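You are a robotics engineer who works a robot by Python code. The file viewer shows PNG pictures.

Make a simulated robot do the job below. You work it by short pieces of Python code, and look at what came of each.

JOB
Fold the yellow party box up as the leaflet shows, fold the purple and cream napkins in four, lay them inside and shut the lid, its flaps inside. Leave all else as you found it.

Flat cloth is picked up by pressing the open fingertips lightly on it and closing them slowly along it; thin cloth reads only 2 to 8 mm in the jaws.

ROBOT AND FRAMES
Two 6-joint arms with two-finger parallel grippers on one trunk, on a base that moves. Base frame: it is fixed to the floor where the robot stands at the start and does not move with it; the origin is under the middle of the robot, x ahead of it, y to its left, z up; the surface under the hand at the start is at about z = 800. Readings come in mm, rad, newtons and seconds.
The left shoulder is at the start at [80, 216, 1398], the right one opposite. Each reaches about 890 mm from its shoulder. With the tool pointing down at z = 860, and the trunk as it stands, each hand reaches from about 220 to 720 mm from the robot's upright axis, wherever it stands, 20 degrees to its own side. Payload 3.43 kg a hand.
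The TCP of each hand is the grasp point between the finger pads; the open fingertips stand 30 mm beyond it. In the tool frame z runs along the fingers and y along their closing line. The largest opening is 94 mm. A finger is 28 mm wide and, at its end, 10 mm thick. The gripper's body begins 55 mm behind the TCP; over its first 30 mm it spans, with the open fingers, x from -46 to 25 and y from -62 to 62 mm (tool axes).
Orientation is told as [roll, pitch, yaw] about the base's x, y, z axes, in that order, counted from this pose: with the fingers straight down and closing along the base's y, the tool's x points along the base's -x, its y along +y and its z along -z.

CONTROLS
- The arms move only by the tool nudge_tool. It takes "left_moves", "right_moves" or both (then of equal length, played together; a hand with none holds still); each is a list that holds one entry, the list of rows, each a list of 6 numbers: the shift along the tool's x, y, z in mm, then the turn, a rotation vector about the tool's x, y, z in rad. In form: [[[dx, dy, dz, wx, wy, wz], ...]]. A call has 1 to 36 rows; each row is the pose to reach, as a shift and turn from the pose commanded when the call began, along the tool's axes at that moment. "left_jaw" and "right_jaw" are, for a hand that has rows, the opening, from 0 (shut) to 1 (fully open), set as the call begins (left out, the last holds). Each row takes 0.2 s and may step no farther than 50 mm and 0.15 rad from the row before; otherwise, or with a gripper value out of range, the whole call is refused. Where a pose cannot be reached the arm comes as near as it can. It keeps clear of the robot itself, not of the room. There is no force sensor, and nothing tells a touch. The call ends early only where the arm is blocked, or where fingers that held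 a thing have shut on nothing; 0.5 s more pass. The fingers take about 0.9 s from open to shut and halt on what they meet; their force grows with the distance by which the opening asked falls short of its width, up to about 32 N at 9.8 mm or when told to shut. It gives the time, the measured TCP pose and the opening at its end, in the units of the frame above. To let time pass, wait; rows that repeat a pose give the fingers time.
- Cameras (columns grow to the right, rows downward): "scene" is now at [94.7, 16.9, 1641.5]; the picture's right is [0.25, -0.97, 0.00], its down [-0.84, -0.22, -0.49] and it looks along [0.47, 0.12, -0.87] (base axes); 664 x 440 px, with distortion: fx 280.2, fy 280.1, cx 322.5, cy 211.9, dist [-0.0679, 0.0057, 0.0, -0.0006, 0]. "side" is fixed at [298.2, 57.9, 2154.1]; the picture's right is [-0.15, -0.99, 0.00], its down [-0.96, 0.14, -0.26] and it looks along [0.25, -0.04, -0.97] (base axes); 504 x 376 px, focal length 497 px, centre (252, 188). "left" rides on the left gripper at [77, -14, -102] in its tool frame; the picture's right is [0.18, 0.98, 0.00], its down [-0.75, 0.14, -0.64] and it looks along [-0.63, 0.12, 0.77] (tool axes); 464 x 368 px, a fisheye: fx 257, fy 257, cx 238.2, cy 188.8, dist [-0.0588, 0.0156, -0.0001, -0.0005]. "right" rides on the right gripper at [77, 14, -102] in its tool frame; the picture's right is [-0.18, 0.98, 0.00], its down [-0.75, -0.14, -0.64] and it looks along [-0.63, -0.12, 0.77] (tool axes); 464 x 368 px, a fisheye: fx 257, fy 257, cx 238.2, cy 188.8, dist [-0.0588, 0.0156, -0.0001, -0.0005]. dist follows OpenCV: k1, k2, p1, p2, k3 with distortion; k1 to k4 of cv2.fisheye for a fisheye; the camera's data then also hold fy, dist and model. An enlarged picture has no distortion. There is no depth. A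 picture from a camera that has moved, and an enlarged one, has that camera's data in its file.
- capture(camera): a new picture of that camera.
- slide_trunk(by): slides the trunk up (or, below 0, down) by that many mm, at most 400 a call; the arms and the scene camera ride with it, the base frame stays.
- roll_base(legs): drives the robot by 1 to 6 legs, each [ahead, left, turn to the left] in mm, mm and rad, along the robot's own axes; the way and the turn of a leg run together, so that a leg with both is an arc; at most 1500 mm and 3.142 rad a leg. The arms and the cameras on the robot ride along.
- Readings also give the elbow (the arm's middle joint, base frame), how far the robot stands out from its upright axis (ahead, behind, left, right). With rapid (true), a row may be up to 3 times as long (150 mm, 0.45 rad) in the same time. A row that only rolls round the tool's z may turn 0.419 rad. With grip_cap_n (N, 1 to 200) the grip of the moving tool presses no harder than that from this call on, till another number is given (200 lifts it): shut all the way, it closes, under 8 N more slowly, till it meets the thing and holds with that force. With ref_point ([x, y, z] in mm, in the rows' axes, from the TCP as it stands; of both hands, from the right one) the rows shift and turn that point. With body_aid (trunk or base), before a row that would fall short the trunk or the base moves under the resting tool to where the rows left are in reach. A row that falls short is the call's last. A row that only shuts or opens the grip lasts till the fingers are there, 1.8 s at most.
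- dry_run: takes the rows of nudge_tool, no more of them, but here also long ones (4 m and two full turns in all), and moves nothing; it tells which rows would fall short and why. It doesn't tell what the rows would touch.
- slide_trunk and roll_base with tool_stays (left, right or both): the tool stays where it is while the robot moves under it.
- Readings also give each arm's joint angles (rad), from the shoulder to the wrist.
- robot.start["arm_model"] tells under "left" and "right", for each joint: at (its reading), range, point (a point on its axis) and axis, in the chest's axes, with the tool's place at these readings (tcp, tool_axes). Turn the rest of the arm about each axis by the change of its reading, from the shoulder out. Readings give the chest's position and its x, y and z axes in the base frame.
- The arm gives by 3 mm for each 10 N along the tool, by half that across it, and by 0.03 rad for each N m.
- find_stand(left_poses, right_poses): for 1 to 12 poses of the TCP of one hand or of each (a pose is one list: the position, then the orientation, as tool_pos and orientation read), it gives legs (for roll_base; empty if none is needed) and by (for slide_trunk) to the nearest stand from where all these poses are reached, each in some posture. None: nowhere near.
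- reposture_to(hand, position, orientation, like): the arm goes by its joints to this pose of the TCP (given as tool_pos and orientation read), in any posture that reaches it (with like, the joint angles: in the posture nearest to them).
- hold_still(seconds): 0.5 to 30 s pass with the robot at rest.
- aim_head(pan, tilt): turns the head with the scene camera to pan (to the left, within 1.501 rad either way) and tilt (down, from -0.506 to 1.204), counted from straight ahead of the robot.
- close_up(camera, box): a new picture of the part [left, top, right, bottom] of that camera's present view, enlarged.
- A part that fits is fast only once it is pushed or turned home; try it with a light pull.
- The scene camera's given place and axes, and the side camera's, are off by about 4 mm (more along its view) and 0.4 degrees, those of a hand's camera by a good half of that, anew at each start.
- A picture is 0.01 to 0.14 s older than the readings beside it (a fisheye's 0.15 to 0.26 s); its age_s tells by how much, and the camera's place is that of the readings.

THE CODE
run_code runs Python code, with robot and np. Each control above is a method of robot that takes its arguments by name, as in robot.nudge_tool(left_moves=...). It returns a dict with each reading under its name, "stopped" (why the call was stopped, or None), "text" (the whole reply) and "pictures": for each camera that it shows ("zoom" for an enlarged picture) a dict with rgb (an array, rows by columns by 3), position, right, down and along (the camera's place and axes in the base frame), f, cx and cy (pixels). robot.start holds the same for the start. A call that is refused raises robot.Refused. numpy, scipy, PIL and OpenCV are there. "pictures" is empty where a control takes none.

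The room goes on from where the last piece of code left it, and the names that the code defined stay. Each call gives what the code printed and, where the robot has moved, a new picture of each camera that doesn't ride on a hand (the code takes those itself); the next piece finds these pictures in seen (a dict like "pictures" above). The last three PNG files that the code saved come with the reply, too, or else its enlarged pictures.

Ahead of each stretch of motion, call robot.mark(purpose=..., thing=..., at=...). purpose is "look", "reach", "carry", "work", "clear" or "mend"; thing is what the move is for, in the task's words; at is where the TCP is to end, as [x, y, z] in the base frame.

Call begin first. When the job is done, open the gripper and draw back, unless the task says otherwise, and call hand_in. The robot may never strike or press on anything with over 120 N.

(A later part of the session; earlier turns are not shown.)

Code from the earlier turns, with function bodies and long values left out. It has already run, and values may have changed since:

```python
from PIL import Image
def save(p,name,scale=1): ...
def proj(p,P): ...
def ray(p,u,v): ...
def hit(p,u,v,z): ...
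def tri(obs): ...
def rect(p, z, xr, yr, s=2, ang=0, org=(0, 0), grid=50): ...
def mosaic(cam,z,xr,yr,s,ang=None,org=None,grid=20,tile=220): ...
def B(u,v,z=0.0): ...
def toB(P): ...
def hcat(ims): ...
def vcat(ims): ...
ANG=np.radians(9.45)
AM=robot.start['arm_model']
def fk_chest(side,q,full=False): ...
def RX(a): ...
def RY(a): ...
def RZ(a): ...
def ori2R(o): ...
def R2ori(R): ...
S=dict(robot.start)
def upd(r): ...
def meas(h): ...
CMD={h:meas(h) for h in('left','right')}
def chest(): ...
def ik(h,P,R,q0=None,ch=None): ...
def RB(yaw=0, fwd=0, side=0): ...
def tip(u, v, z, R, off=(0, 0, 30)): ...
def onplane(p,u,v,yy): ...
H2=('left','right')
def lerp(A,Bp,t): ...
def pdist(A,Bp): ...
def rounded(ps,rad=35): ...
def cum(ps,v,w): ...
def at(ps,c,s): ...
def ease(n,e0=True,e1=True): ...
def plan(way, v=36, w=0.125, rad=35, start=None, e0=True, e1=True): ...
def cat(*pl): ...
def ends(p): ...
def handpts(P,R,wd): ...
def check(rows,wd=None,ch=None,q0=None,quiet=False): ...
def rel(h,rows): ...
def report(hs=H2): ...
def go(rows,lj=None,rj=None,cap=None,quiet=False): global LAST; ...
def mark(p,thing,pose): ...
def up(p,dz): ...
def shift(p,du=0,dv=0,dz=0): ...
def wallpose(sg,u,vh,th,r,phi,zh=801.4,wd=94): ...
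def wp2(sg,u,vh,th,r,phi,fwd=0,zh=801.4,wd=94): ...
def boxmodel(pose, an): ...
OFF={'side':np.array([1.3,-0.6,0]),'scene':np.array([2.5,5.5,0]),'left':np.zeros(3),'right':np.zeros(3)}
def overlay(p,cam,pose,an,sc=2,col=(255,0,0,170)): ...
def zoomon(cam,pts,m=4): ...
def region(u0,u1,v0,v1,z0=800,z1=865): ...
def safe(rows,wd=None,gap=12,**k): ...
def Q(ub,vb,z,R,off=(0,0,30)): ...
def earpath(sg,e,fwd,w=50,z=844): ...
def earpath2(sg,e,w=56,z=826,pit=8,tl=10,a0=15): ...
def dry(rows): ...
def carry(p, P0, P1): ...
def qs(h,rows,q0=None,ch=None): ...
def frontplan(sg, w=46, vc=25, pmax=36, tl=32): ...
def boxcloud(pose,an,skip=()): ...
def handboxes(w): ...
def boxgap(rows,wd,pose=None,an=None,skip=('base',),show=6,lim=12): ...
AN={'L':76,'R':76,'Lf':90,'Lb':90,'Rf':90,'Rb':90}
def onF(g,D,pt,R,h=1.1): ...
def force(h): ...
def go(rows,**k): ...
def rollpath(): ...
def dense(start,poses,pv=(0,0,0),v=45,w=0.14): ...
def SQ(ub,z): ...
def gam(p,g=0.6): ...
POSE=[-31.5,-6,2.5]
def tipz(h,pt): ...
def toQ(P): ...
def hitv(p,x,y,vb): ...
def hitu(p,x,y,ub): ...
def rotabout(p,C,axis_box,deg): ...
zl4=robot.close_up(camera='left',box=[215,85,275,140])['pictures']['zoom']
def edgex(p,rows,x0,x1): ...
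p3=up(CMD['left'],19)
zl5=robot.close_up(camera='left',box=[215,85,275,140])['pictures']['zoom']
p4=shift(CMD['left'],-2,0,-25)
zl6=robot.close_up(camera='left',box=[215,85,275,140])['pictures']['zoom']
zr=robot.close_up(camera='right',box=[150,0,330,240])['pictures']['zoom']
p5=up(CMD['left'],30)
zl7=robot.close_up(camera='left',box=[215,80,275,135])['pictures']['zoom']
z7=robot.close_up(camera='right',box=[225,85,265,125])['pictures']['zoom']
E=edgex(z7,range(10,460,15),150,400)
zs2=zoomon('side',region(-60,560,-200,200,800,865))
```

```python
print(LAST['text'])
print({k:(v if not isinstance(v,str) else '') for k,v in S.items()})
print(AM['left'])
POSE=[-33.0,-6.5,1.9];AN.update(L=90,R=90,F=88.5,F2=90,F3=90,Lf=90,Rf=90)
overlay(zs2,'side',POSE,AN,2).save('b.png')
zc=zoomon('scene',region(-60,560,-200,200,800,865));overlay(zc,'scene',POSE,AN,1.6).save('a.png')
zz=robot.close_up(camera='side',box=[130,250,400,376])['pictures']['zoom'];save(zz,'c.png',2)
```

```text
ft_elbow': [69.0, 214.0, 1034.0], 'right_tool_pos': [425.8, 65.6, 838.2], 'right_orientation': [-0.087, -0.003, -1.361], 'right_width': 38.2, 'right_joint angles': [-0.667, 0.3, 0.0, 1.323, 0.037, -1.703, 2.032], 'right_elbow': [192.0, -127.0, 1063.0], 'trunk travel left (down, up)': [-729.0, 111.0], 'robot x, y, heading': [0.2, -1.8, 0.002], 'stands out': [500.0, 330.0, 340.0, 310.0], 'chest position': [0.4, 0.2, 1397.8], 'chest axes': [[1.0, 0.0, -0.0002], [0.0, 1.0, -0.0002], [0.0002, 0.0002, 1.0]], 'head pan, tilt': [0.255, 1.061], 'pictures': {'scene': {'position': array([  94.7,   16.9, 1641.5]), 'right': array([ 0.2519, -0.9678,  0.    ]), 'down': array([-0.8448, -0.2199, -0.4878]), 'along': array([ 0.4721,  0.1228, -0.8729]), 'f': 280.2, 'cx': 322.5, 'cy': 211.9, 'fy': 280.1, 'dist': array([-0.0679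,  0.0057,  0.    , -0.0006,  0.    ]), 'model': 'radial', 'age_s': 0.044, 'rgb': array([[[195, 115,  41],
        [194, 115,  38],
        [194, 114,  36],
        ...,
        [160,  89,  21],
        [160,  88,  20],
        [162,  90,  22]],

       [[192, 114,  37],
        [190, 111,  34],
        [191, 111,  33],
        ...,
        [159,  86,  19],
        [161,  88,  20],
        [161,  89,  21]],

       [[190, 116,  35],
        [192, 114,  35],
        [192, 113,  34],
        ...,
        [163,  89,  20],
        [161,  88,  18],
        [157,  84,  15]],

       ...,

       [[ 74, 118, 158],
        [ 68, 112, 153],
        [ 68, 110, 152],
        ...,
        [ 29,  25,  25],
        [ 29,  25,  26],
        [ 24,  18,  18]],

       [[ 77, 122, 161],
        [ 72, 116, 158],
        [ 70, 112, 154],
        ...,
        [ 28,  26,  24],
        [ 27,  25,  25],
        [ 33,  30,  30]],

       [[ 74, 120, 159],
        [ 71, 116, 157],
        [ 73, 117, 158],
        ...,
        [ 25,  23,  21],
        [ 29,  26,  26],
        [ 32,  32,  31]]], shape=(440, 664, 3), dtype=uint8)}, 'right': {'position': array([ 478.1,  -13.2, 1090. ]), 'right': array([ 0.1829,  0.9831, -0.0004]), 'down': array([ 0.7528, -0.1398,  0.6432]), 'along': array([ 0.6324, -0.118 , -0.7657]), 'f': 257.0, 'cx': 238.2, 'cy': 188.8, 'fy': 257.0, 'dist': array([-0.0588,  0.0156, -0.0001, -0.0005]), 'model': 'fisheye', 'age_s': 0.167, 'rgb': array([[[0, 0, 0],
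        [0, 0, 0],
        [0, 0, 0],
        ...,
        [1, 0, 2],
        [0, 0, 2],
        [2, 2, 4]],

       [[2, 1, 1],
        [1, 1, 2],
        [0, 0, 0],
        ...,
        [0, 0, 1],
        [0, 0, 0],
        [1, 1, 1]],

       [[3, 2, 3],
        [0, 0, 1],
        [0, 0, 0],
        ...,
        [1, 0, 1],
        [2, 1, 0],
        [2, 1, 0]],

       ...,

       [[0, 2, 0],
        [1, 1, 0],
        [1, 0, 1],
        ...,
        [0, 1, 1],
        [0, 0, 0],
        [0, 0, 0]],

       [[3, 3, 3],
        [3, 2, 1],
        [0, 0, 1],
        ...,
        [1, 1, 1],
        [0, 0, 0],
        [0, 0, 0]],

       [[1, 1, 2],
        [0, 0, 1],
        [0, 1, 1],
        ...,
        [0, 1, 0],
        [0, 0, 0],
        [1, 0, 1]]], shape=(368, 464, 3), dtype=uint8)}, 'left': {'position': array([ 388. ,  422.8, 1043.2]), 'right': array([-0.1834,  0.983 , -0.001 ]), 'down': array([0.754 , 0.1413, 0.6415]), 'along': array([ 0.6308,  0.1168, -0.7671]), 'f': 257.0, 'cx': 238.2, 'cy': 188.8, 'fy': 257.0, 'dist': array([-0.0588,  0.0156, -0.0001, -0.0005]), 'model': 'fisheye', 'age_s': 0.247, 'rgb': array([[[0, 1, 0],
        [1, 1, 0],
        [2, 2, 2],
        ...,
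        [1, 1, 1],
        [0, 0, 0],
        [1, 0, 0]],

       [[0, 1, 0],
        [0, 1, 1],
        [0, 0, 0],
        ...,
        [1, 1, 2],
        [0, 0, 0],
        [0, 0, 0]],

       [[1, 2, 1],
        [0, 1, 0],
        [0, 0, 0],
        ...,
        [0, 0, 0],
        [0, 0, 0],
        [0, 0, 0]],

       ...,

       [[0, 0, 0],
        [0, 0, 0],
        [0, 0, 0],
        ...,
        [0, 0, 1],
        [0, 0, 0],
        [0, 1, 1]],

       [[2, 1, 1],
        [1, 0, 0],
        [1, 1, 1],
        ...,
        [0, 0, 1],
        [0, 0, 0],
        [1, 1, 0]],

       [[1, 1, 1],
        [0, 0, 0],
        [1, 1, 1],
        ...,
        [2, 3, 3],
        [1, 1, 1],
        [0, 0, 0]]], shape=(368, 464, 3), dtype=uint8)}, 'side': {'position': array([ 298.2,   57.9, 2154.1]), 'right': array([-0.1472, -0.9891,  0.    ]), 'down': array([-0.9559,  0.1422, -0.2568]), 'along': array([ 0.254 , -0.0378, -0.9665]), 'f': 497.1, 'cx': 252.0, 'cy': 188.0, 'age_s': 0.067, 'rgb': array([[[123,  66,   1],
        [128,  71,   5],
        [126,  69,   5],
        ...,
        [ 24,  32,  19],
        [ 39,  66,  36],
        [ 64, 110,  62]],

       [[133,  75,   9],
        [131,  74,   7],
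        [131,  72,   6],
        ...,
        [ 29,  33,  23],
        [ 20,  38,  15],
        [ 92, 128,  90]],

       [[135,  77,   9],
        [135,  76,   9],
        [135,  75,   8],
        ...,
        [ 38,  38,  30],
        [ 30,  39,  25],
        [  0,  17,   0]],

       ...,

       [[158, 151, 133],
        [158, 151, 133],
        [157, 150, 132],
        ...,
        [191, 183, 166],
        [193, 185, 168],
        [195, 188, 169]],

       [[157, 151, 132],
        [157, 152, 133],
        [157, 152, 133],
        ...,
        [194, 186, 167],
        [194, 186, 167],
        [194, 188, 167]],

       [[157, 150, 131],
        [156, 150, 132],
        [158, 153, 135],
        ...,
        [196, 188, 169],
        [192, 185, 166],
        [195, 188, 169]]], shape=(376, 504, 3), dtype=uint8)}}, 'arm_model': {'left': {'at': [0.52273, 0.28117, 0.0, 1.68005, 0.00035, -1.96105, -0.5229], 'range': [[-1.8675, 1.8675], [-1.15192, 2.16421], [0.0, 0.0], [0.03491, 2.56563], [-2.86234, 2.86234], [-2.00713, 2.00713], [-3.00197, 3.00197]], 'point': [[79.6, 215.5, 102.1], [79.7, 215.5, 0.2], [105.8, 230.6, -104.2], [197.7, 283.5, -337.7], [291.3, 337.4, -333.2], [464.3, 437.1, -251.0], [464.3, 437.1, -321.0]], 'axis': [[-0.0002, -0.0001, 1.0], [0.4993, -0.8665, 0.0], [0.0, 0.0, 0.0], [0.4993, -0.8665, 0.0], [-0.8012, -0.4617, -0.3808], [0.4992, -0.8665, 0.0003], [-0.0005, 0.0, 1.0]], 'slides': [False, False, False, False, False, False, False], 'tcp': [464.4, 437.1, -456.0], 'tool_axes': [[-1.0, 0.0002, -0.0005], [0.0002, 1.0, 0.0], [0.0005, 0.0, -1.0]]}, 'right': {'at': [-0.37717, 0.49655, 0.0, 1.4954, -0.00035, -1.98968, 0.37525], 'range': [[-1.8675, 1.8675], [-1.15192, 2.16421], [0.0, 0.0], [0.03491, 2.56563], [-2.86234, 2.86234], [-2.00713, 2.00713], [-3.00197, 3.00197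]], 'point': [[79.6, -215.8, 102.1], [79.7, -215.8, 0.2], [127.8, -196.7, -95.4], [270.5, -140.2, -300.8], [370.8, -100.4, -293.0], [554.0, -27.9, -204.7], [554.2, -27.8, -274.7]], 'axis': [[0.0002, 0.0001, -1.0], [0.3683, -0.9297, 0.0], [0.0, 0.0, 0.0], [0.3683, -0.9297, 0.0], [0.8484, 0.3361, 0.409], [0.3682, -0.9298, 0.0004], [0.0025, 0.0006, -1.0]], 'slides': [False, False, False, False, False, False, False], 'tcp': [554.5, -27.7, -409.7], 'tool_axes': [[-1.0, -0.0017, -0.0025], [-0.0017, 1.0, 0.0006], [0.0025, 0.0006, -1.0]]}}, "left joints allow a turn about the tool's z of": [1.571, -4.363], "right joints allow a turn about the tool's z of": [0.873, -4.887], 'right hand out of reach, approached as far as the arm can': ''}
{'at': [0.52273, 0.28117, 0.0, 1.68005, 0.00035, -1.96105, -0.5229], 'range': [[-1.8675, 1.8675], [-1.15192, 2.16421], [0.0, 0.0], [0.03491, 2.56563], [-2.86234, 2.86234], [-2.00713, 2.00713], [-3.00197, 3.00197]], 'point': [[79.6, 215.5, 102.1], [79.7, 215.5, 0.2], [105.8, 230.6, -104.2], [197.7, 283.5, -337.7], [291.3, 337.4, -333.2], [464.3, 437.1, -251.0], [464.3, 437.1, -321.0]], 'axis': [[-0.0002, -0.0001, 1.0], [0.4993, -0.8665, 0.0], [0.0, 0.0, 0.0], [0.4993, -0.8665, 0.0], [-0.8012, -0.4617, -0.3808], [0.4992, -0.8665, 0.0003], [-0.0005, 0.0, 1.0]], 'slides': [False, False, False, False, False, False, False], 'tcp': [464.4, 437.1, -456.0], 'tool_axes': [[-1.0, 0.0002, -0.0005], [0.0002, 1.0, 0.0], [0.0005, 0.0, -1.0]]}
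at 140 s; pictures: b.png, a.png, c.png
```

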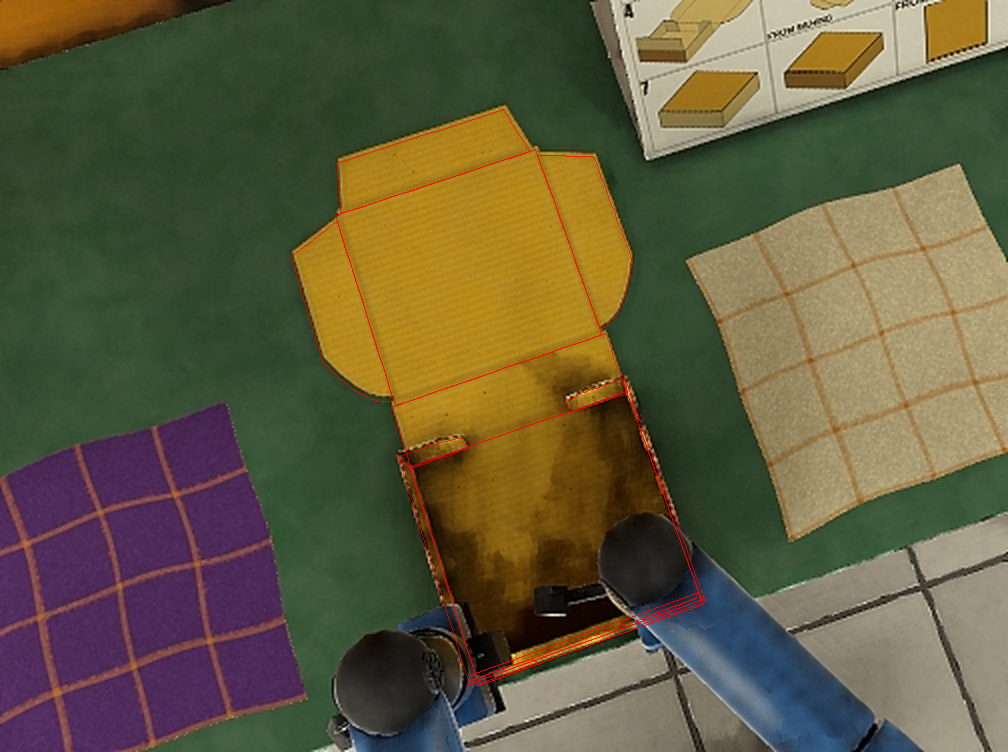

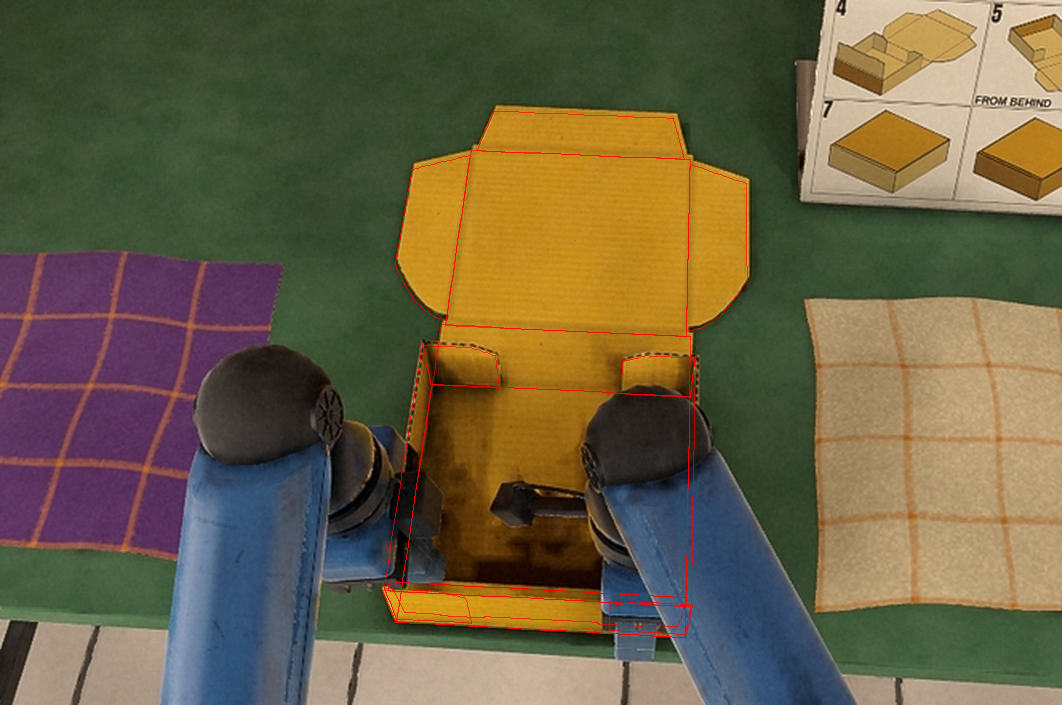

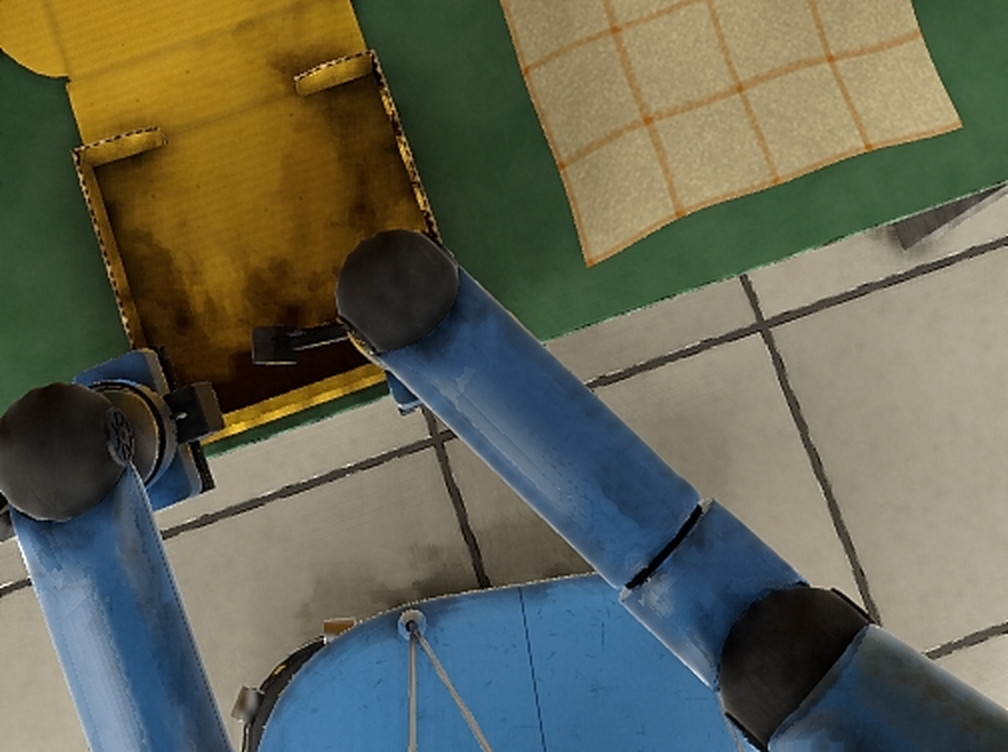

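```python
S.pop('pictures',None);S.pop('arm_model',None)
print(LAST['text'])
print(S['stands out'],S['robot x, y, heading'],S['trunk travel left (down, up)'])
pr=robot.capture(camera='right')['pictures']['right'];pl=robot.capture(camera='left')['pictures']['left']
save(pr,'a.png',2.2);save(pl,'b.png',2.2)
```

```text
clock: 140.0
left_tool_pos: [396.2, 221.1, 910.1]
left_orientation: [0.052, -0.243, -1.36]
left_width: 0.0
left_joint angles: [0.171, -0.133, 0.0, 2.058, 0.25, -1.852, -1.447]
left_elbow: [69.0, 214.0, 1034.0]
right_tool_pos: [425.8, 65.6, 838.2]
right_orientation: [-0.087, -0.003, -1.361]
right_width: 38.2
right_joint angles: [-0.667, 0.3, 0.0, 1.323, 0.037, -1.703, 2.032]
right_elbow: [192.0, -127.0, 1063.0]
left joints allow a turn about the tool's z of: [1.571, -4.363]
trunk travel left (down, up): [-729.0, 111.0]
robot x, y, heading: [0.2, -1.8, 0.002]
stands out: [500.0, 330.0, 340.0, 310.0]
chest position: [0.4, 0.2, 1397.8]
chest axes: [[1.0, 0.0, -0.0002], [0.0, 1.0, -0.0002], [0.0002, 0.0002, 1.0]]
head pan, tilt: [0.255, 1.061]
[500.0, 330.0, 340.0, 310.0] [0.2, -1.8, 0.002] [-729.0, 111.0]
at 140 s; pictures: a.png, b.png
```

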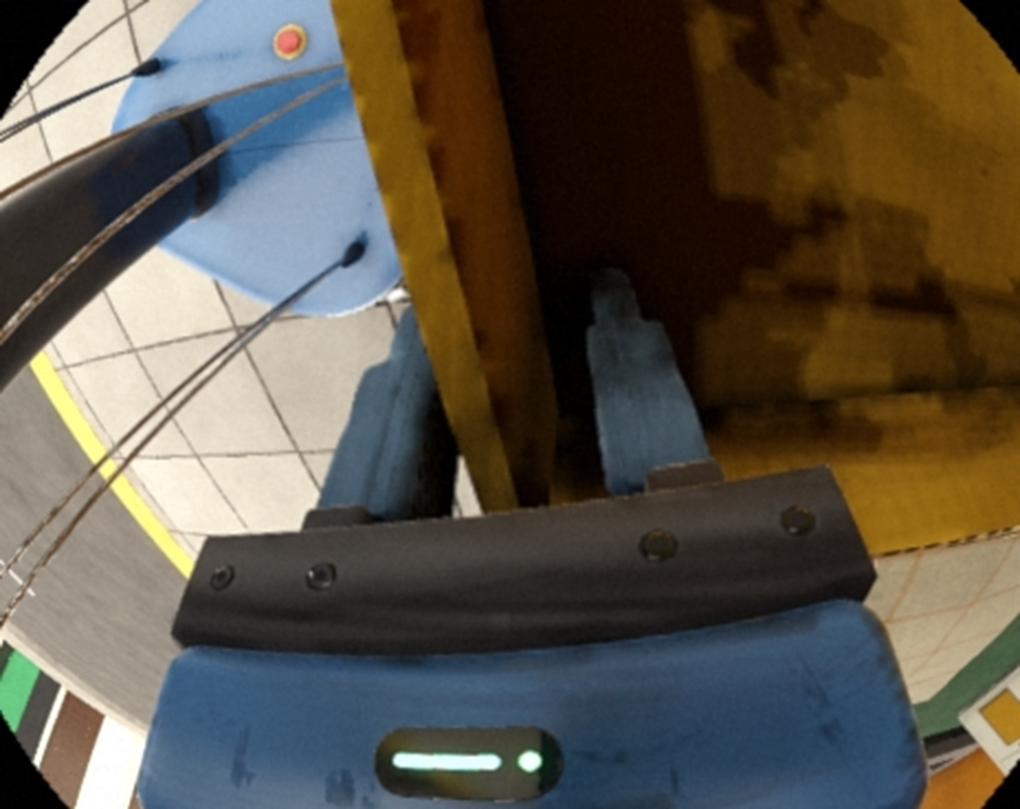

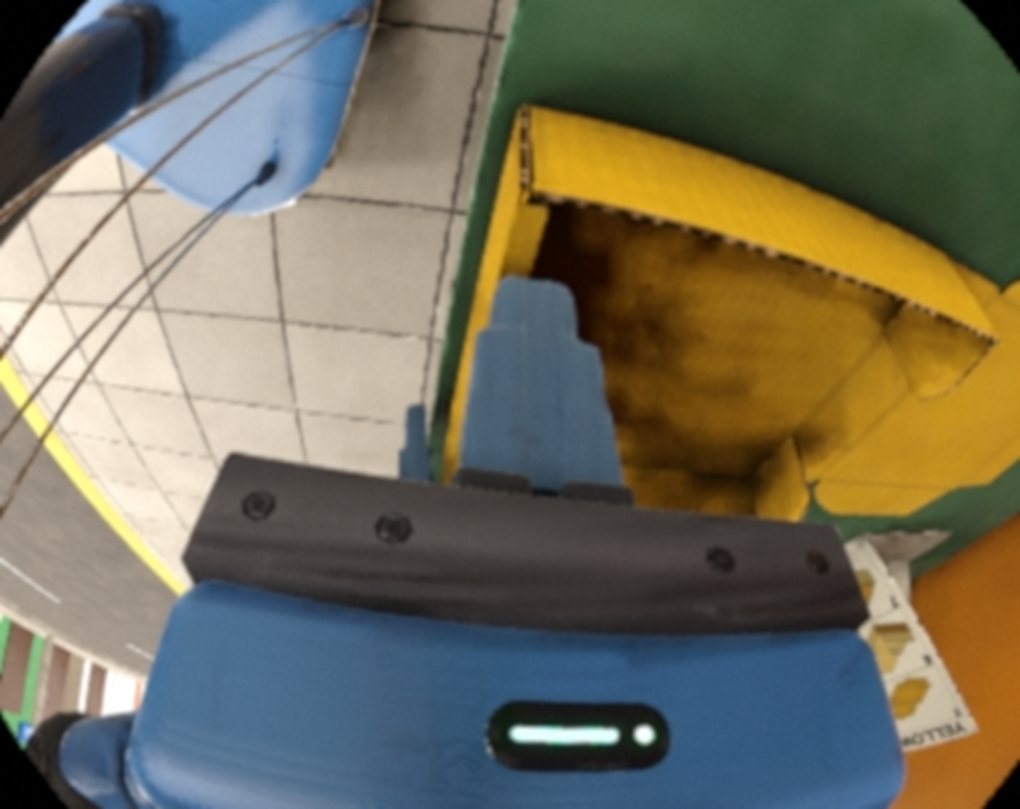

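```python
def stand(u,v,yaw,dz=0):
    P=B(u,v,1397.8+dz);return (np.array(P),RZ(np.degrees(ANG)+yaw))
def fp(sg,ub,th,r,phi=40,fwd=0,wd=52,zh=802.0):
    t=np.radians(th);return Q(ub,sg*(107.3+r*np.cos(t)),zh+r*np.sin(t),RB(0,fwd,-sg*phi),(0,sg*wd/2,30))
QN={'left':[0.1,0.6,0,1.1,0,-1.7,0],'right':[-0.1,0.6,0,1.1,0,-1.7,0]}
def test(ch,items):
    out=[]
    for nm,h,p in items:
        q,e,m=ik(h,*p,q0=QN[h],ch=ch);out.append('%s:%.0f/%.2f'%(nm,e,m))
    return ' '.join(out)
items=[('Lwall','left',Q(175,111.5,830,RB(0,0,0))),('Lpin','left',Q(370,0,800,RB(0,5,-15))),
 ('R0','right',fp(-1,372,7,44,fwd=5)),('R170','right',fp(-1,372,172,38,fwd=5)),('Rpin','right',Q(385,-15,800,RB(0,5,5),(0,47,30))),
 ('Lf0','left',Q(545,78,807,RB(0,20,-50),(0,47,30))),('Lf0b','left',Q(545,78,807,RB(0,30,-50),(0,47,30))),('L0','left',fp(1,400,7,44,fwd=5)),('L170','left',fp(1,400,172,38,fwd=5)),
 ('near','left',Q(30,150,800,RB(0,0,0)))]
for u in(-290,-260,-240):
    for dz in(0,-80,-140):
        print(u,dz,test(stand(u,-14,1.9,dz),items))
# stay positions
zz=robot.close_up(camera='side',box=[130,250,400,376])['pictures']['zoom']
print(tri([(zz,412/2,622/2),(pl,358/2.2,17/2.2)]))
X=tri([(zz,412/2,622/2),(pl,358/2.2,17/2.2)])[0]
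def line3(a,b):
    # line through the planes of two image lines
    N=[];d=[]
    for p,(x0,y0),(x1,y1) in(a,b):
        o,w0=ray(p,x0,y0);_,w1=ray(p,x1,y1);n=np.cross(w0,w1);n/=np.linalg.norm(n);N.append(n);d.append(n@o)
    return lambda z:np.linalg.solve(np.array(N+[[0,0,1]]),np.array(d+[z]))
f=line3((zz,(414/2,630/2),(478/2,750/2)),(pl,(345/2.2,27/2.2),(5/2.2,425/2.2)))
print([f(z).round() for z in(300,800,1100)])
```

```text
-290 0 Lwall:0/0.23 Lpin:0/0.67 R0:0/0.64 R170:0/0.71 Rpin:0/0.61 Lf0:64/0.18 Lf0b:46/0.18 L0:1/0.18 L170:0/0.30 near:0/0.36
-290 -80 Lwall:3/0.00 Lpin:0/0.51 R0:0/0.40 R170:0/0.49 Rpin:0/0.47 Lf0:31/0.18 Lf0b:10/0.18 L0:0/0.47 L170:0/0.55 near:0/0.10
-290 -140 Lwall:36/0.00 Lpin:0/0.33 R0:0/0.26 R170:0/0.35 Rpin:0/0.29 Lf0:10/0.18 Lf0b:0/0.61 L0:0/0.32 L170:0/0.40 near:16/0.00
-260 0 Lwall:0/0.22 Lpin:0/0.71 R0:0/0.56 R170:0/0.66 Rpin:0/0.67 Lf0:43/0.18 Lf0b:26/0.18 L0:0/0.63 L170:0/0.72 near:0/0.39
-260 -80 Lwall:5/0.00 Lpin:0/0.45 R0:0/0.35 R170:0/0.45 Rpin:0/0.40 Lf0:10/0.18 Lf0b:0/0.59 L0:0/0.40 L170:0/0.49 near:0/0.13
-260 -140 Lwall:38/0.00 Lpin:0/0.28 R0:0/0.21 R170:0/0.31 Rpin:0/0.22 Lf0:0/0.59 Lf0b:0/0.89 L0:0/0.26 L170:0/0.35 near:11/0.00
-240 0 Lwall:0/0.22 Lpin:0/0.67 R0:0/0.52 R170:0/0.63 Rpin:0/0.62 Lf0:30/0.18 Lf0b:12/0.18 L0:0/0.58 L170:0/0.67 near:0/0.41
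-240 -80 Lwall:6/0.00 Lpin:0/0.41 R0:0/0.32 R170:0/0.43 Rpin:0/0.36 Lf0:0/0.42 Lf0b:0/0.79 L0:0/0.36 L170:0/0.46 near:0/0.16
-240 -140 Lwall:38/0.00 Lpin:0/0.25 R0:0/0.19 R170:0/0.29 Rpin:0/0.19 Lf0:0/0.77 Lf0b:0/0.91 L0:0/0.23 L170:0/0.32 near:8/0.00
(array([231.77800008, 109.83412837, 304.001509  ]), [0.8833847204702837, 0.8833847204702121])
[array([234., 112., 300.]), array([178.,  70., 800.]), array([ 145.,   44., 1100.])]
at 140 s; pictures: 428_zoom.png
```

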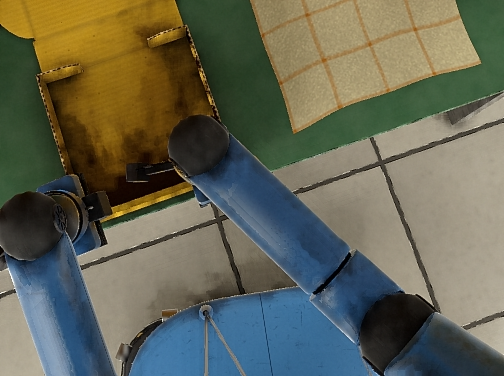

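```python
def RY2(psi,tilt):   # fingers tilted toward -v by tilt, then turned about the vertical by psi
    return RZ(psi)@RB(0,0,-tilt)
items=[('Lwall','left',Q(175,111.5,830,RB(0,0,0))),('Lpin','left',Q(370,0,800,RB(0,5,-15))),
 ('R0','right',fp(-1,368,7,44,fwd=8)),('R170','right',fp(-1,368,172,38,fwd=8)),('Rpin','right',Q(375,-15,800,RB(0,5,5),(0,47,30))),('Rlift','right',Q(375,-110,860,RB(0,5,15))),
 ('Lf0','left',Q(540,86,807,RY2(35,55),(0,47,30))),('Lf0b','left',Q(540,86,807,RY2(42,58),(0,47,30))),('L0','left',fp(1,400,7,44,fwd=0)),('L170','left',fp(1,400,172,38,fwd=0))]
for u,v,yaw in[(-265,-14,1.9),(-265,-14,-9.45),(-265,-50,-9.45),(-265,-73,-9.45),(-270,-73,-14)]:
    for dz in(0,-40):
        print(u,v,yaw,dz,test(stand(u,v,yaw,dz),items))
```

```text
-265 -14 1.9 0 Lwall:0/0.22 Lpin:0/0.72 R0:0/0.59 R170:0/0.70 Rpin:0/0.66 Rlift:0/0.44 Lf0:37/0.18 Lf0b:28/0.18 L0:0/0.35 L170:0/0.43
-265 -14 1.9 -40 Lwall:0/0.10 Lpin:0/0.58 R0:0/0.49 R170:0/0.59 Rpin:0/0.52 Rlift:0/0.32 Lf0:19/0.18 Lf0b:8/0.18 L0:0/0.48 L170:0/0.57
-265 -14 -9.45 0 Lwall:0/0.22 Lpin:0/0.62 R0:0/0.66 R170:0/0.68 Rpin:0/0.43 Rlift:0/0.54 Lf0:10/0.18 Lf0b:0/0.18 L0:0/0.49 L170:0/0.57
-265 -14 -9.45 -40 Lwall:0/0.10 Lpin:0/0.50 R0:0/0.58 R170:0/0.68 Rpin:0/0.65 Rlift:0/0.42 Lf0:0/0.54 Lf0b:0/0.71 L0:0/0.36 L170:0/0.45
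-265 -50 -9.45 0 Lwall:0/0.23 Lpin:0/0.59 R0:0/0.67 R170:0/0.63 Rpin:3/0.18 Rlift:0/0.57 Lf0:12/0.18 Lf0b:3/0.18 L0:0/0.47 L170:0/0.53
-265 -50 -9.45 -40 Lwall:0/0.10 Lpin:0/0.47 R0:0/0.62 R170:0/0.73 Rpin:0/0.62 Rlift:0/0.45 Lf0:0/0.48 Lf0b:0/0.68 L0:0/0.34 L170:0/0.41
-265 -73 -9.45 0 Lwall:0/0.23 Lpin:0/0.58 R0:0/0.66 R170:0/0.59 Rpin:9/0.18 Rlift:0/0.60 Lf0:15/0.18 Lf0b:5/0.18 L0:0/0.46 L170:0/0.51
-265 -73 -9.45 -40 Lwall:0/0.10 Lpin:0/0.45 R0:0/0.65 R170:0/0.77 Rpin:0/0.51 Rlift:0/0.47 Lf0:0/0.41 Lf0b:0/0.64 L0:0/0.33 L170:0/0.39
-270 -73 -14 0 Lwall:0/0.23 Lpin:0/0.56 R0:0/0.29 R170:4/0.18 Rpin:24/0.18 Rlift:0/0.65 Lf0:9/0.18 Lf0b:0/0.25 L0:0/0.43 L170:0/0.48
-270 -73 -14 -40 Lwall:0/0.10 Lpin:0/0.43 R0:0/0.71 R170:0/0.64 Rpin:8/0.18 Rlift:0/0.54 Lf0:0/0.55 Lf0b:0/0.72 L0:0/0.30 L170:0/0.36
at 140 s; pictures: none, as the robot has not moved
```

```python
ax=toB([0.2,-1.8,0]);du,dv=-265-ax[0],-20-ax[1];print(ax,du,dv)
Lw=Q(175,111.5,888,RB(0,14,0));Rw=Q(235,-175,890,RB(0,15,25))
La=shift(Lw,-du,-dv,45);Ra=shift(Rw,-du,-dv,45)
r1=(CMD['right'][0]+[3,0,68],lerp(CMD['right'],Q(0,0,0,RB(-90,4,0)),1)[1])
rows=plan({'left':[shift(lerp(CMD['left'],La,.15),0,25,10),La],'right':[r1,(r1[0]+[0,-15,22],r1[1]),Ra]},rad=15)
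safe(rows,{'left':40,'right':40});boxgap(rows,{'left':40,'right':38});dry(rows)
```

```text
[-457.86206327  -74.70594075    0.        ] 192.86206327313562 54.70594074680447
rows 17 hand gap 31@0 arm gap 100@0 {'left': ('err 0.0 margin 0.14 dq 0.13 zmin 880', [-0.14, -0.24, 0.0, 2.33, -0.08, -1.85, 0.3]), 'right': ('err 0.0 margin 0.15 dq 0.16 zmin 825', [-0.09, 0.09, 0.0, 1.92, 0.46, -1.75, 0.09])}
 boxgap left []
 boxgap right []
dry: every row is in reach
at 140 s; pictures: scene, side
```

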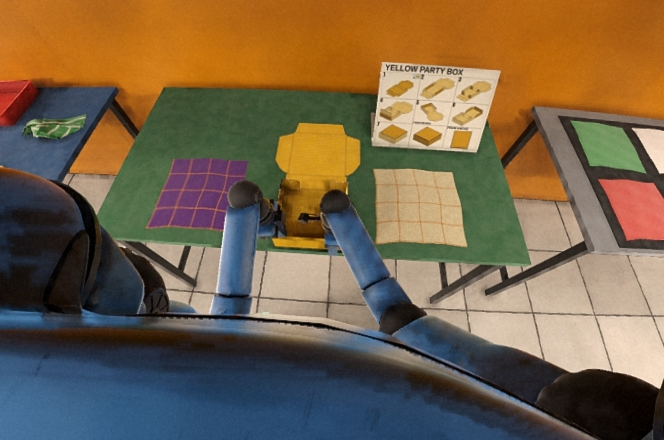

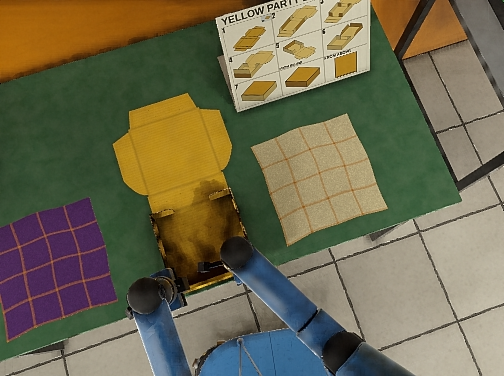

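```python
mark('reach','left wall of the box and right flap of the lid',Lw)
def sync():
    for h in H2:CMD[h]=meas(h)
def drive(u,v,yaw=None,**k):
    x,y,hd=S['robot x, y, heading'];P=B(u,v,0);d=RZ(-np.degrees(hd))@np.array([P[0]-x,P[1]-y,0])
    t=0 if yaw is None else ANG+np.radians(yaw)-hd
    if abs(t)>1e-3:   # the way of a leg is along the turning axes: undo the arc
        M=np.array([[np.sin(t),-(1-np.cos(t))],[1-np.cos(t),np.sin(t)]])/t;d[:2]=np.linalg.solve(M,d[:2])
    r=robot.roll_base(legs=[[float(d[0]),float(d[1]),float(t)]],**k);upd(r);sync()
    x,y,hd=S['robot x, y, heading'];print('stopped',r['stopped'],'t',S['clock'],'axis',toB([x,y,0]).round(1),'heading',round(np.degrees(hd-ANG),2));return r
def trunk(by,**k):
    r=robot.slide_trunk(by=by,**k);upd(r);sync();print('trunk',r['stopped'],S['chest position'])
if go(rows,lj=40,rj=40):
    trunk(-45);drive(-265,-20);report()
zs2=zoomon('side',region(-60,560,-200,200,800,865));overlay(zs2,'side',POSE,AN,2).save('b.png')
overlay(robot.capture(camera='left')['pictures']['left'],'left',POSE,AN,2).save('a.png')
overlay(robot.capture(camera='right')['pictures']['right'],'right',POSE,AN,2).save('c.png')
```

```text
t 144.5
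  left TCP(box) [-62.2  56.2 962.2] off cmd [-0.3  0.4  0.1] rot [ 0.003 -0.001 -0.005] w 40.1
  right TCP(box) [   6.5 -240.9  961.2] off cmd [-1.  -0.1 -0.1] rot [-0.002  0.001 -0.004] w 41.2
trunk None [-0.1, -0.0, 1353.1]
stopped None t 148.2 axis [-262.3  -20.6    0. ] heading -9.51
  left TCP(box) [131.7 110.1 916.9] off cmd [0. 0. 0.] rot [0. 0. 0.] w 40.1
  right TCP(box) [ 200.5 -186.7  916.4] off cmd [0. 0. 0.] rot [0. 0. 0.] w 41.2
at 148 s; pictures: scene, side, b.png, a.png, c.png
```

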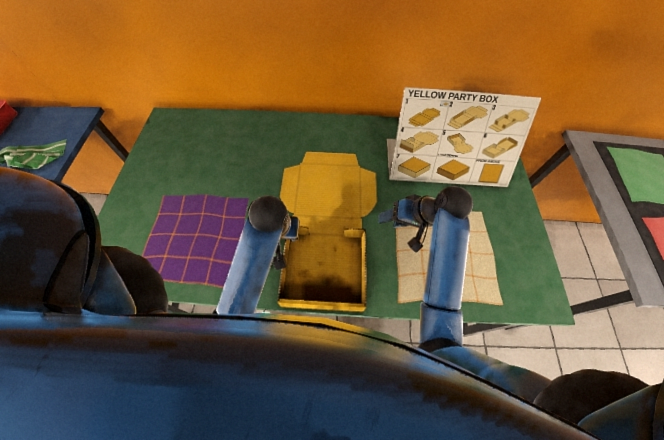

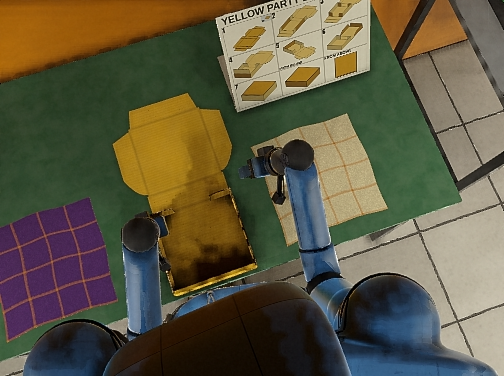

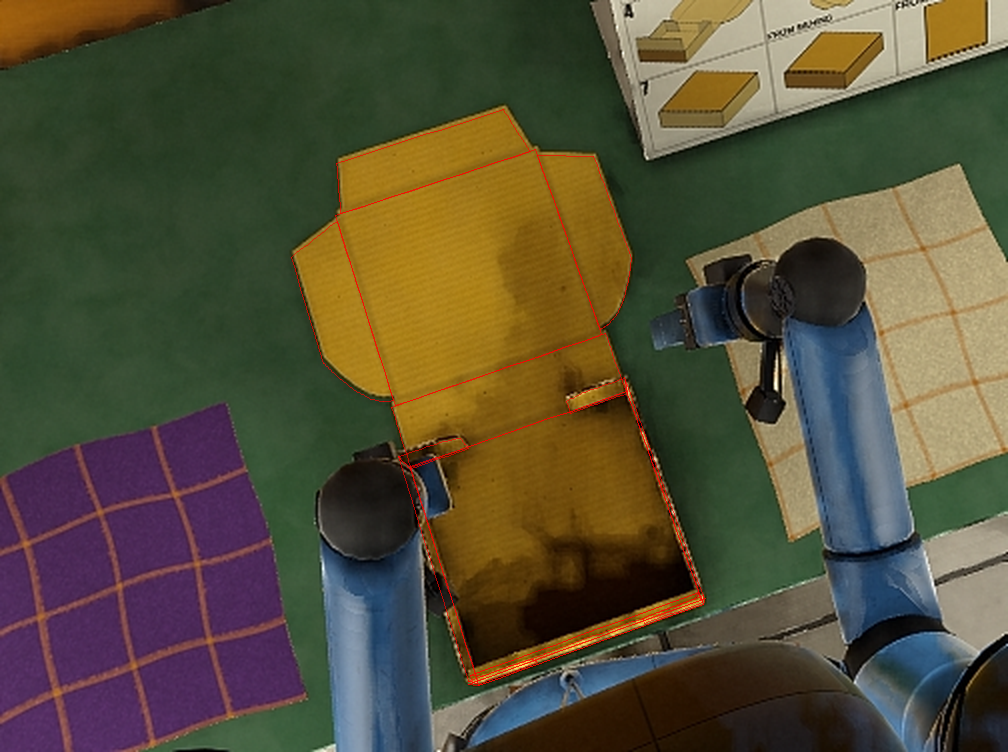

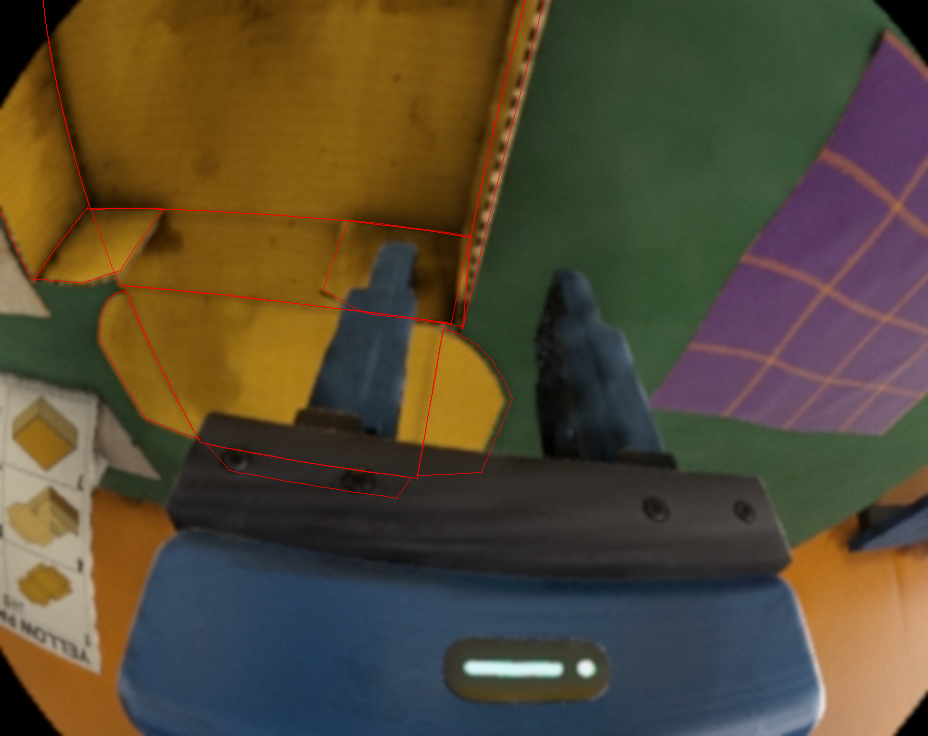

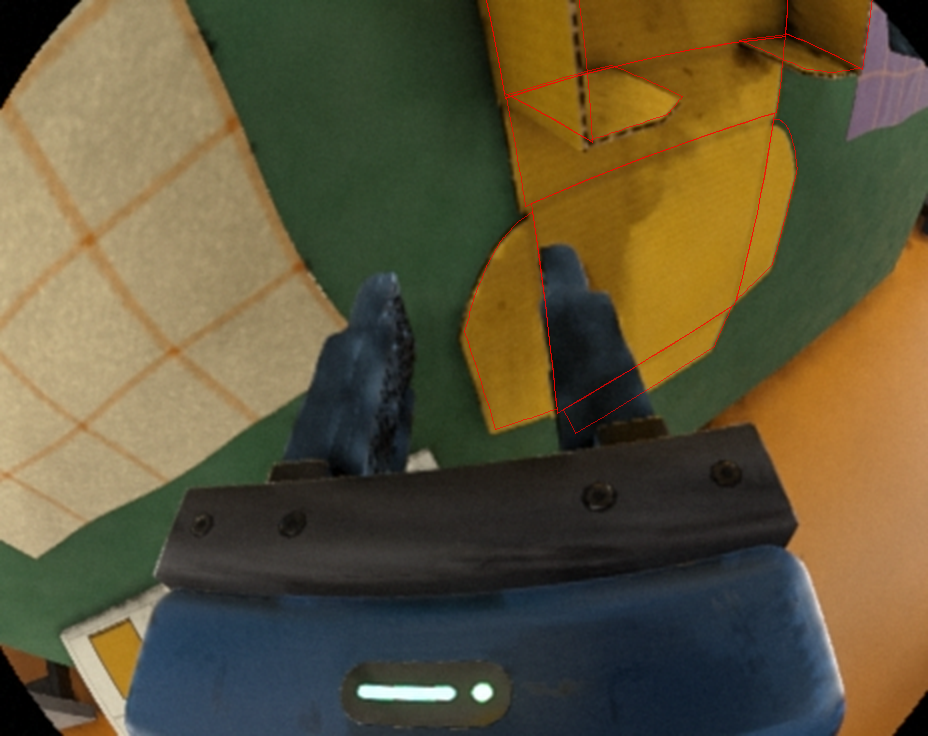

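```python
WD=56
def ft(sg,ub,vb,z,phi=40,fwd=0,wd=WD):return Q(ub,sg*vb,z,RB(0,fwd,-sg*phi),(0,sg*wd/2,30))
Lg=Q(172,111.5,829,RB(0,10,0));Rs=ft(-1,368,178,809.5,fwd=8)
rows=plan({'left':[Lg],'right':[up(Rs,35),Rs]})
safe(rows,{'left':40,'right':WD});boxgap(rows,{'left':40,'right':WD})
mark('reach','left wall of the box and right flap of the lid',Lg)
ok=go(rows,lj=40,rj=WD)
if ok:
    go({'left':[Lg]},lj=0,cap=24)
    Cf=Q(0,0,800.3,RB(),(0,0,0))[0]
    Ll=rotabout(Lg,Cf,(0,1,0),-8)
    mark('carry','box, tipped up to free the right flap',Ll)
    go(plan({'left':[Ll]},v=14));force('left')
pr=robot.capture(camera='right')['pictures']['right'];overlay(pr,'right',POSE,AN,2).save('c.png')
zc=zoomon('scene',region(-60,560,-200,200,800,865));overlay(zc,'scene',POSE,AN,1.6).save('a.png')
```

```text
rows 7 hand gap 201@0 arm gap 254@0 {'left': ('err 0.0 margin 0.17 dq 0.03 zmin 827', [-0.12, -0.26, 0.0, 2.16, -0.06, -1.73, 0.31]), 'right': ('err 0.0 margin 0.27 dq 0.21 zmin 802', [-0.06, 0.55, 0.0, 0.95, 0.71, -1.47, -0.15])}
 boxgap left []
 boxgap right []
t 150.1
  left TCP(box) [129.3 110.3 858.8] off cmd [-0.7 -0.2  0.3] rot [0.002 0.001 0.001] w 40.1
  right TCP(box) [ 336.  -170.2  851. ] off cmd [-0.4 -0.3  0.7] rot [0.002 0.001 0.   ] w 56.2
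t 151.9
  left TCP(box) [129.6 110.  859. ] off cmd [-0.4 -0.4  0.5] rot [-0.     0.001 -0.001] w 6.7
t 152.8
  left TCP(box) [119.8 109.8 881.2] off cmd [-0.5 -0.4  0. ] rot [-0.001  0.003 -0.003] w 6.7
  left force on tool (box axes) [-3. -2. -0.] torque [ 0.    0.11 -0.1 ]
at 153 s; pictures: scene, side, c.png, a.png
```

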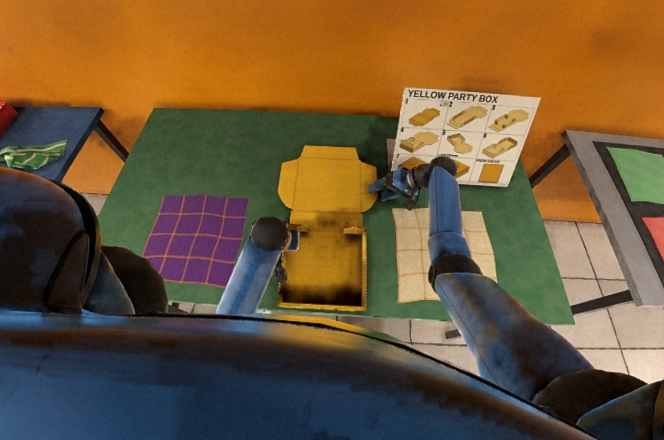

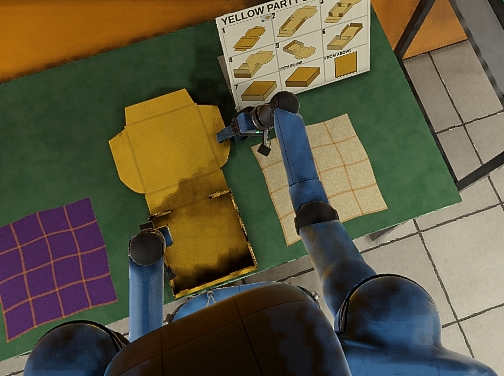

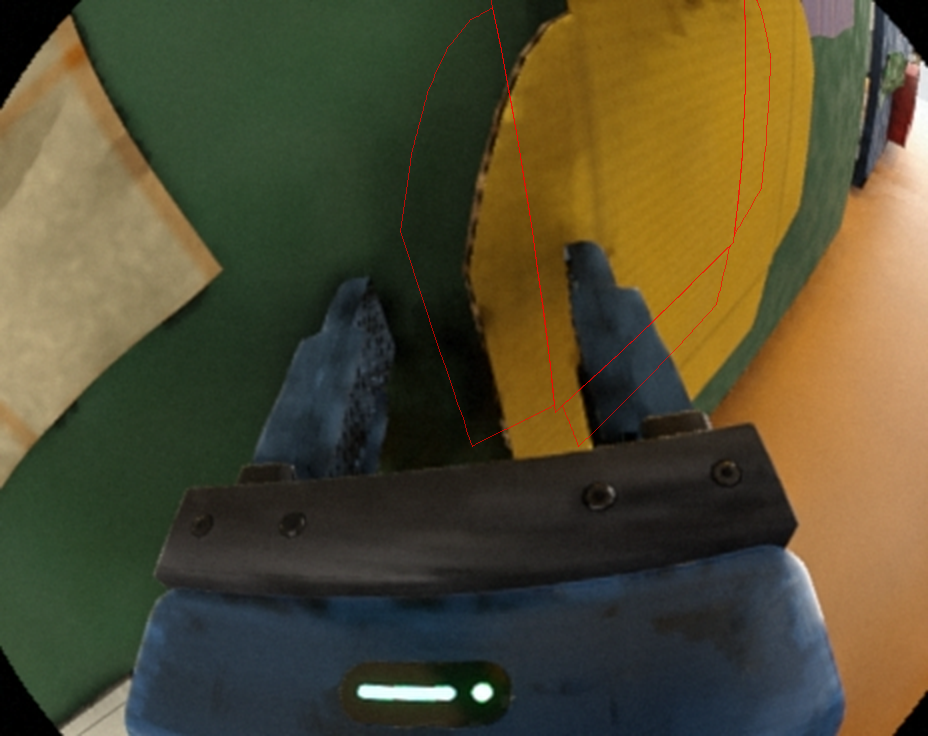

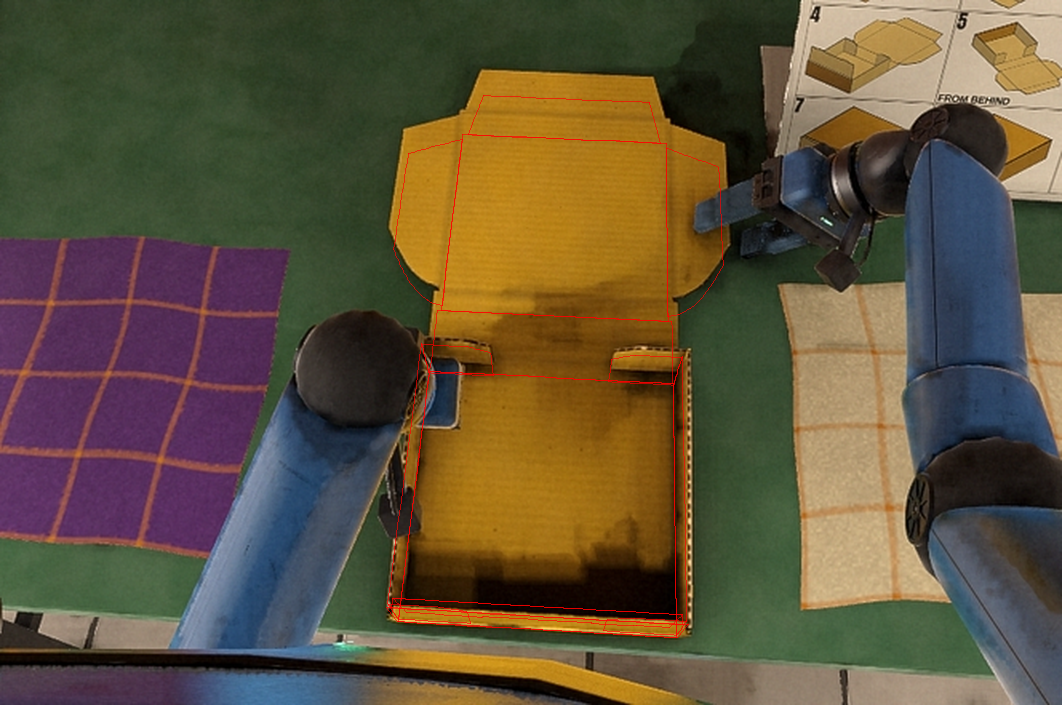

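```python
print(hitv(pr,467/2,265/2,-161.6),hitv(pr,560/2,15/2,-108))
zs2=zoomon('side',region(-60,560,-200,200,800,865));overlay(zs2,'side',POSE,AN,2).save('b.png')
for nm,px,v in[('far L',(481,70),90),('far R',(653,77),-90),('Lflap',(404,129),161.6),('Rflap',(724,142),-161.6)]:
    o,w=ray(zc,px[0]/1.6,px[1]/1.6);a=toQ(o)-OFF['scene'];b=toQ(o+w*100)-OFF['scene']
    ub={'far L':551,'far R':551}.get(nm,468.5)*np.cos(np.radians(7));t=(ub-a[0])/(b[0]-a[0]);print(nm,(a+(b-a)*t).round(1))
force('right')
```

```text
[ 350.82403991 -161.6         834.27475067] [ 293.08909078 -108.          829.6764104 ]
far L [546.9  88.9 844.7]
far R [546.9 -90.1 844.9]
Lflap [465.  159.4 844.4]
Rflap [ 465.  -160.2  845.9]
  right force on tool (box axes) [-5. -1.  1.] torque [0.07 0.02 0.01]
at 153 s; pictures: b.png
```

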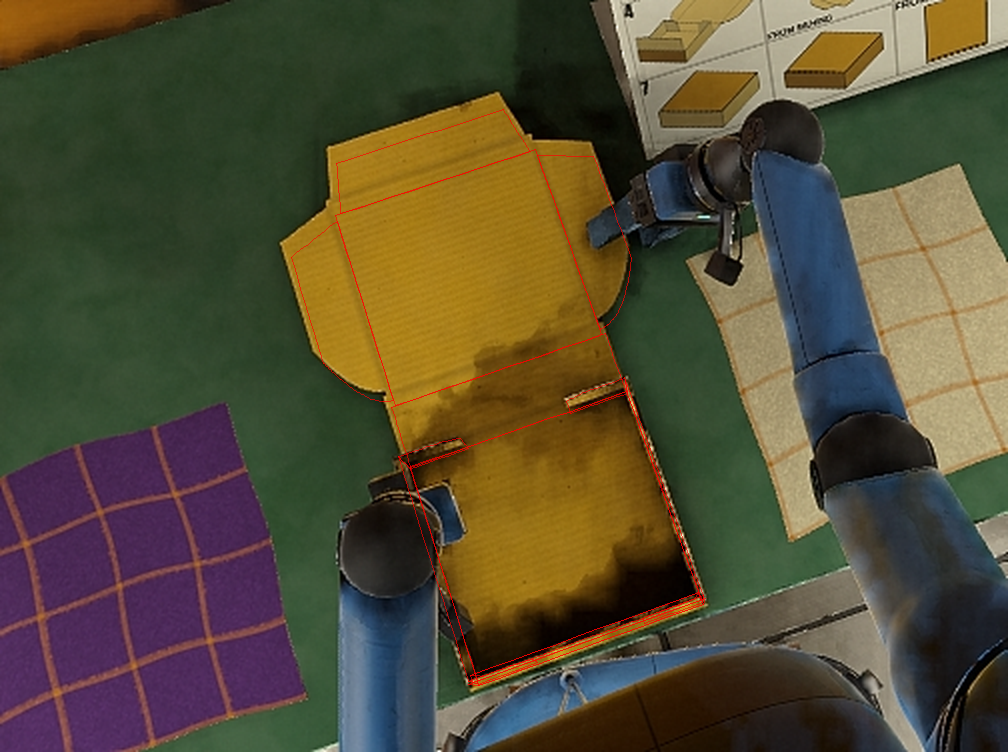

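```python
Ru=ft(-1,368,148.5,808.3,fwd=8)
mark('reach','right flap of the lid',Ru)
go(plan({'right':[Ru]},v=20))
mark('carry','box, down on the table',Lg)
go(plan({'left':[up(Lg,0.5)]},v=14));force('left');force('right')
go({'left':[CMD['left']]},lj=30,cap=200)
Lp=Q(372,2,799.5,RB(0,8,-18))
rows=plan({'left':[up(CMD['left'],52),Q(290,50,890,RB(0,10,-10)),up(Lp,45),up(Lp,20)]},rad=25)
safe(rows,{'left':30,'right':WD});boxgap(rows,{'left':30})
mark('reach','middle of the lid, to pin it',Lp)
go({'left':rows['left'][:4]},quiet=True);go({'left':rows['left'][4:]},lj=0) if False else None
rest={'left':rows['left'][4:]+dense(up(Lp,20),[Lp],v=8)}
go(rest,lj=0);force('left');force('right')
pr=robot.capture(camera='right')['pictures']['right'];overlay(pr,'right',POSE,{**AN,'DR':24},2).save('c.png')
zs2=zoomon('side',region(-60,560,-200,200,800,865));overlay(zs2,'side',POSE,{**AN,'DR':24},2).save('b.png')
```

```text
t 153.5
  right TCP(box) [ 334.7 -140.3  850. ] off cmd [-0.8  0.2  0.9] rot [-0.     0.001  0.   ] w 56.2
t 154.3
  left TCP(box) [129.3 110.5 859. ] off cmd [-0.7  0.  -0. ] rot [-0.005 -0.002 -0.002] w 6.7
  left force on tool (box axes) [-5.  0. -1.] torque [-0.16 -0.05 -0.07]
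  right force on tool (box axes) [-2. -3. -1.] torque [0.   0.03 0.  ]
t 155.0
  left TCP(box) [129.2 110.1 859.8] off cmd [-0.8 -0.4  0.8] rot [ 0.004 -0.003 -0.002] w 29.6
rows 11 hand gap 76@9 arm gap 184@10 {'left': ('err 0.0 margin 0.10 dq 0.14 zmin 810', [-0.06, 0.31, 0.0, 1.44, 0.26, -1.53, 0.3])}
 boxgap left ['10:9 tip/D']
t 158.7
  left TCP(box) [333.6  16.4 834. ] off cmd [-0.6 -0.5  6.2] rot [-0.001 -0.004  0.004] w 0.0
  left force on tool (box axes) [-2. -9. 23.] torque [-0.06 -0.11  0.14]
  right force on tool (box axes) [-15.   3.   7.] torque [ 0.06 -0.05  0.01]
at 159 s; pictures: scene, side, c.png, b.png
```

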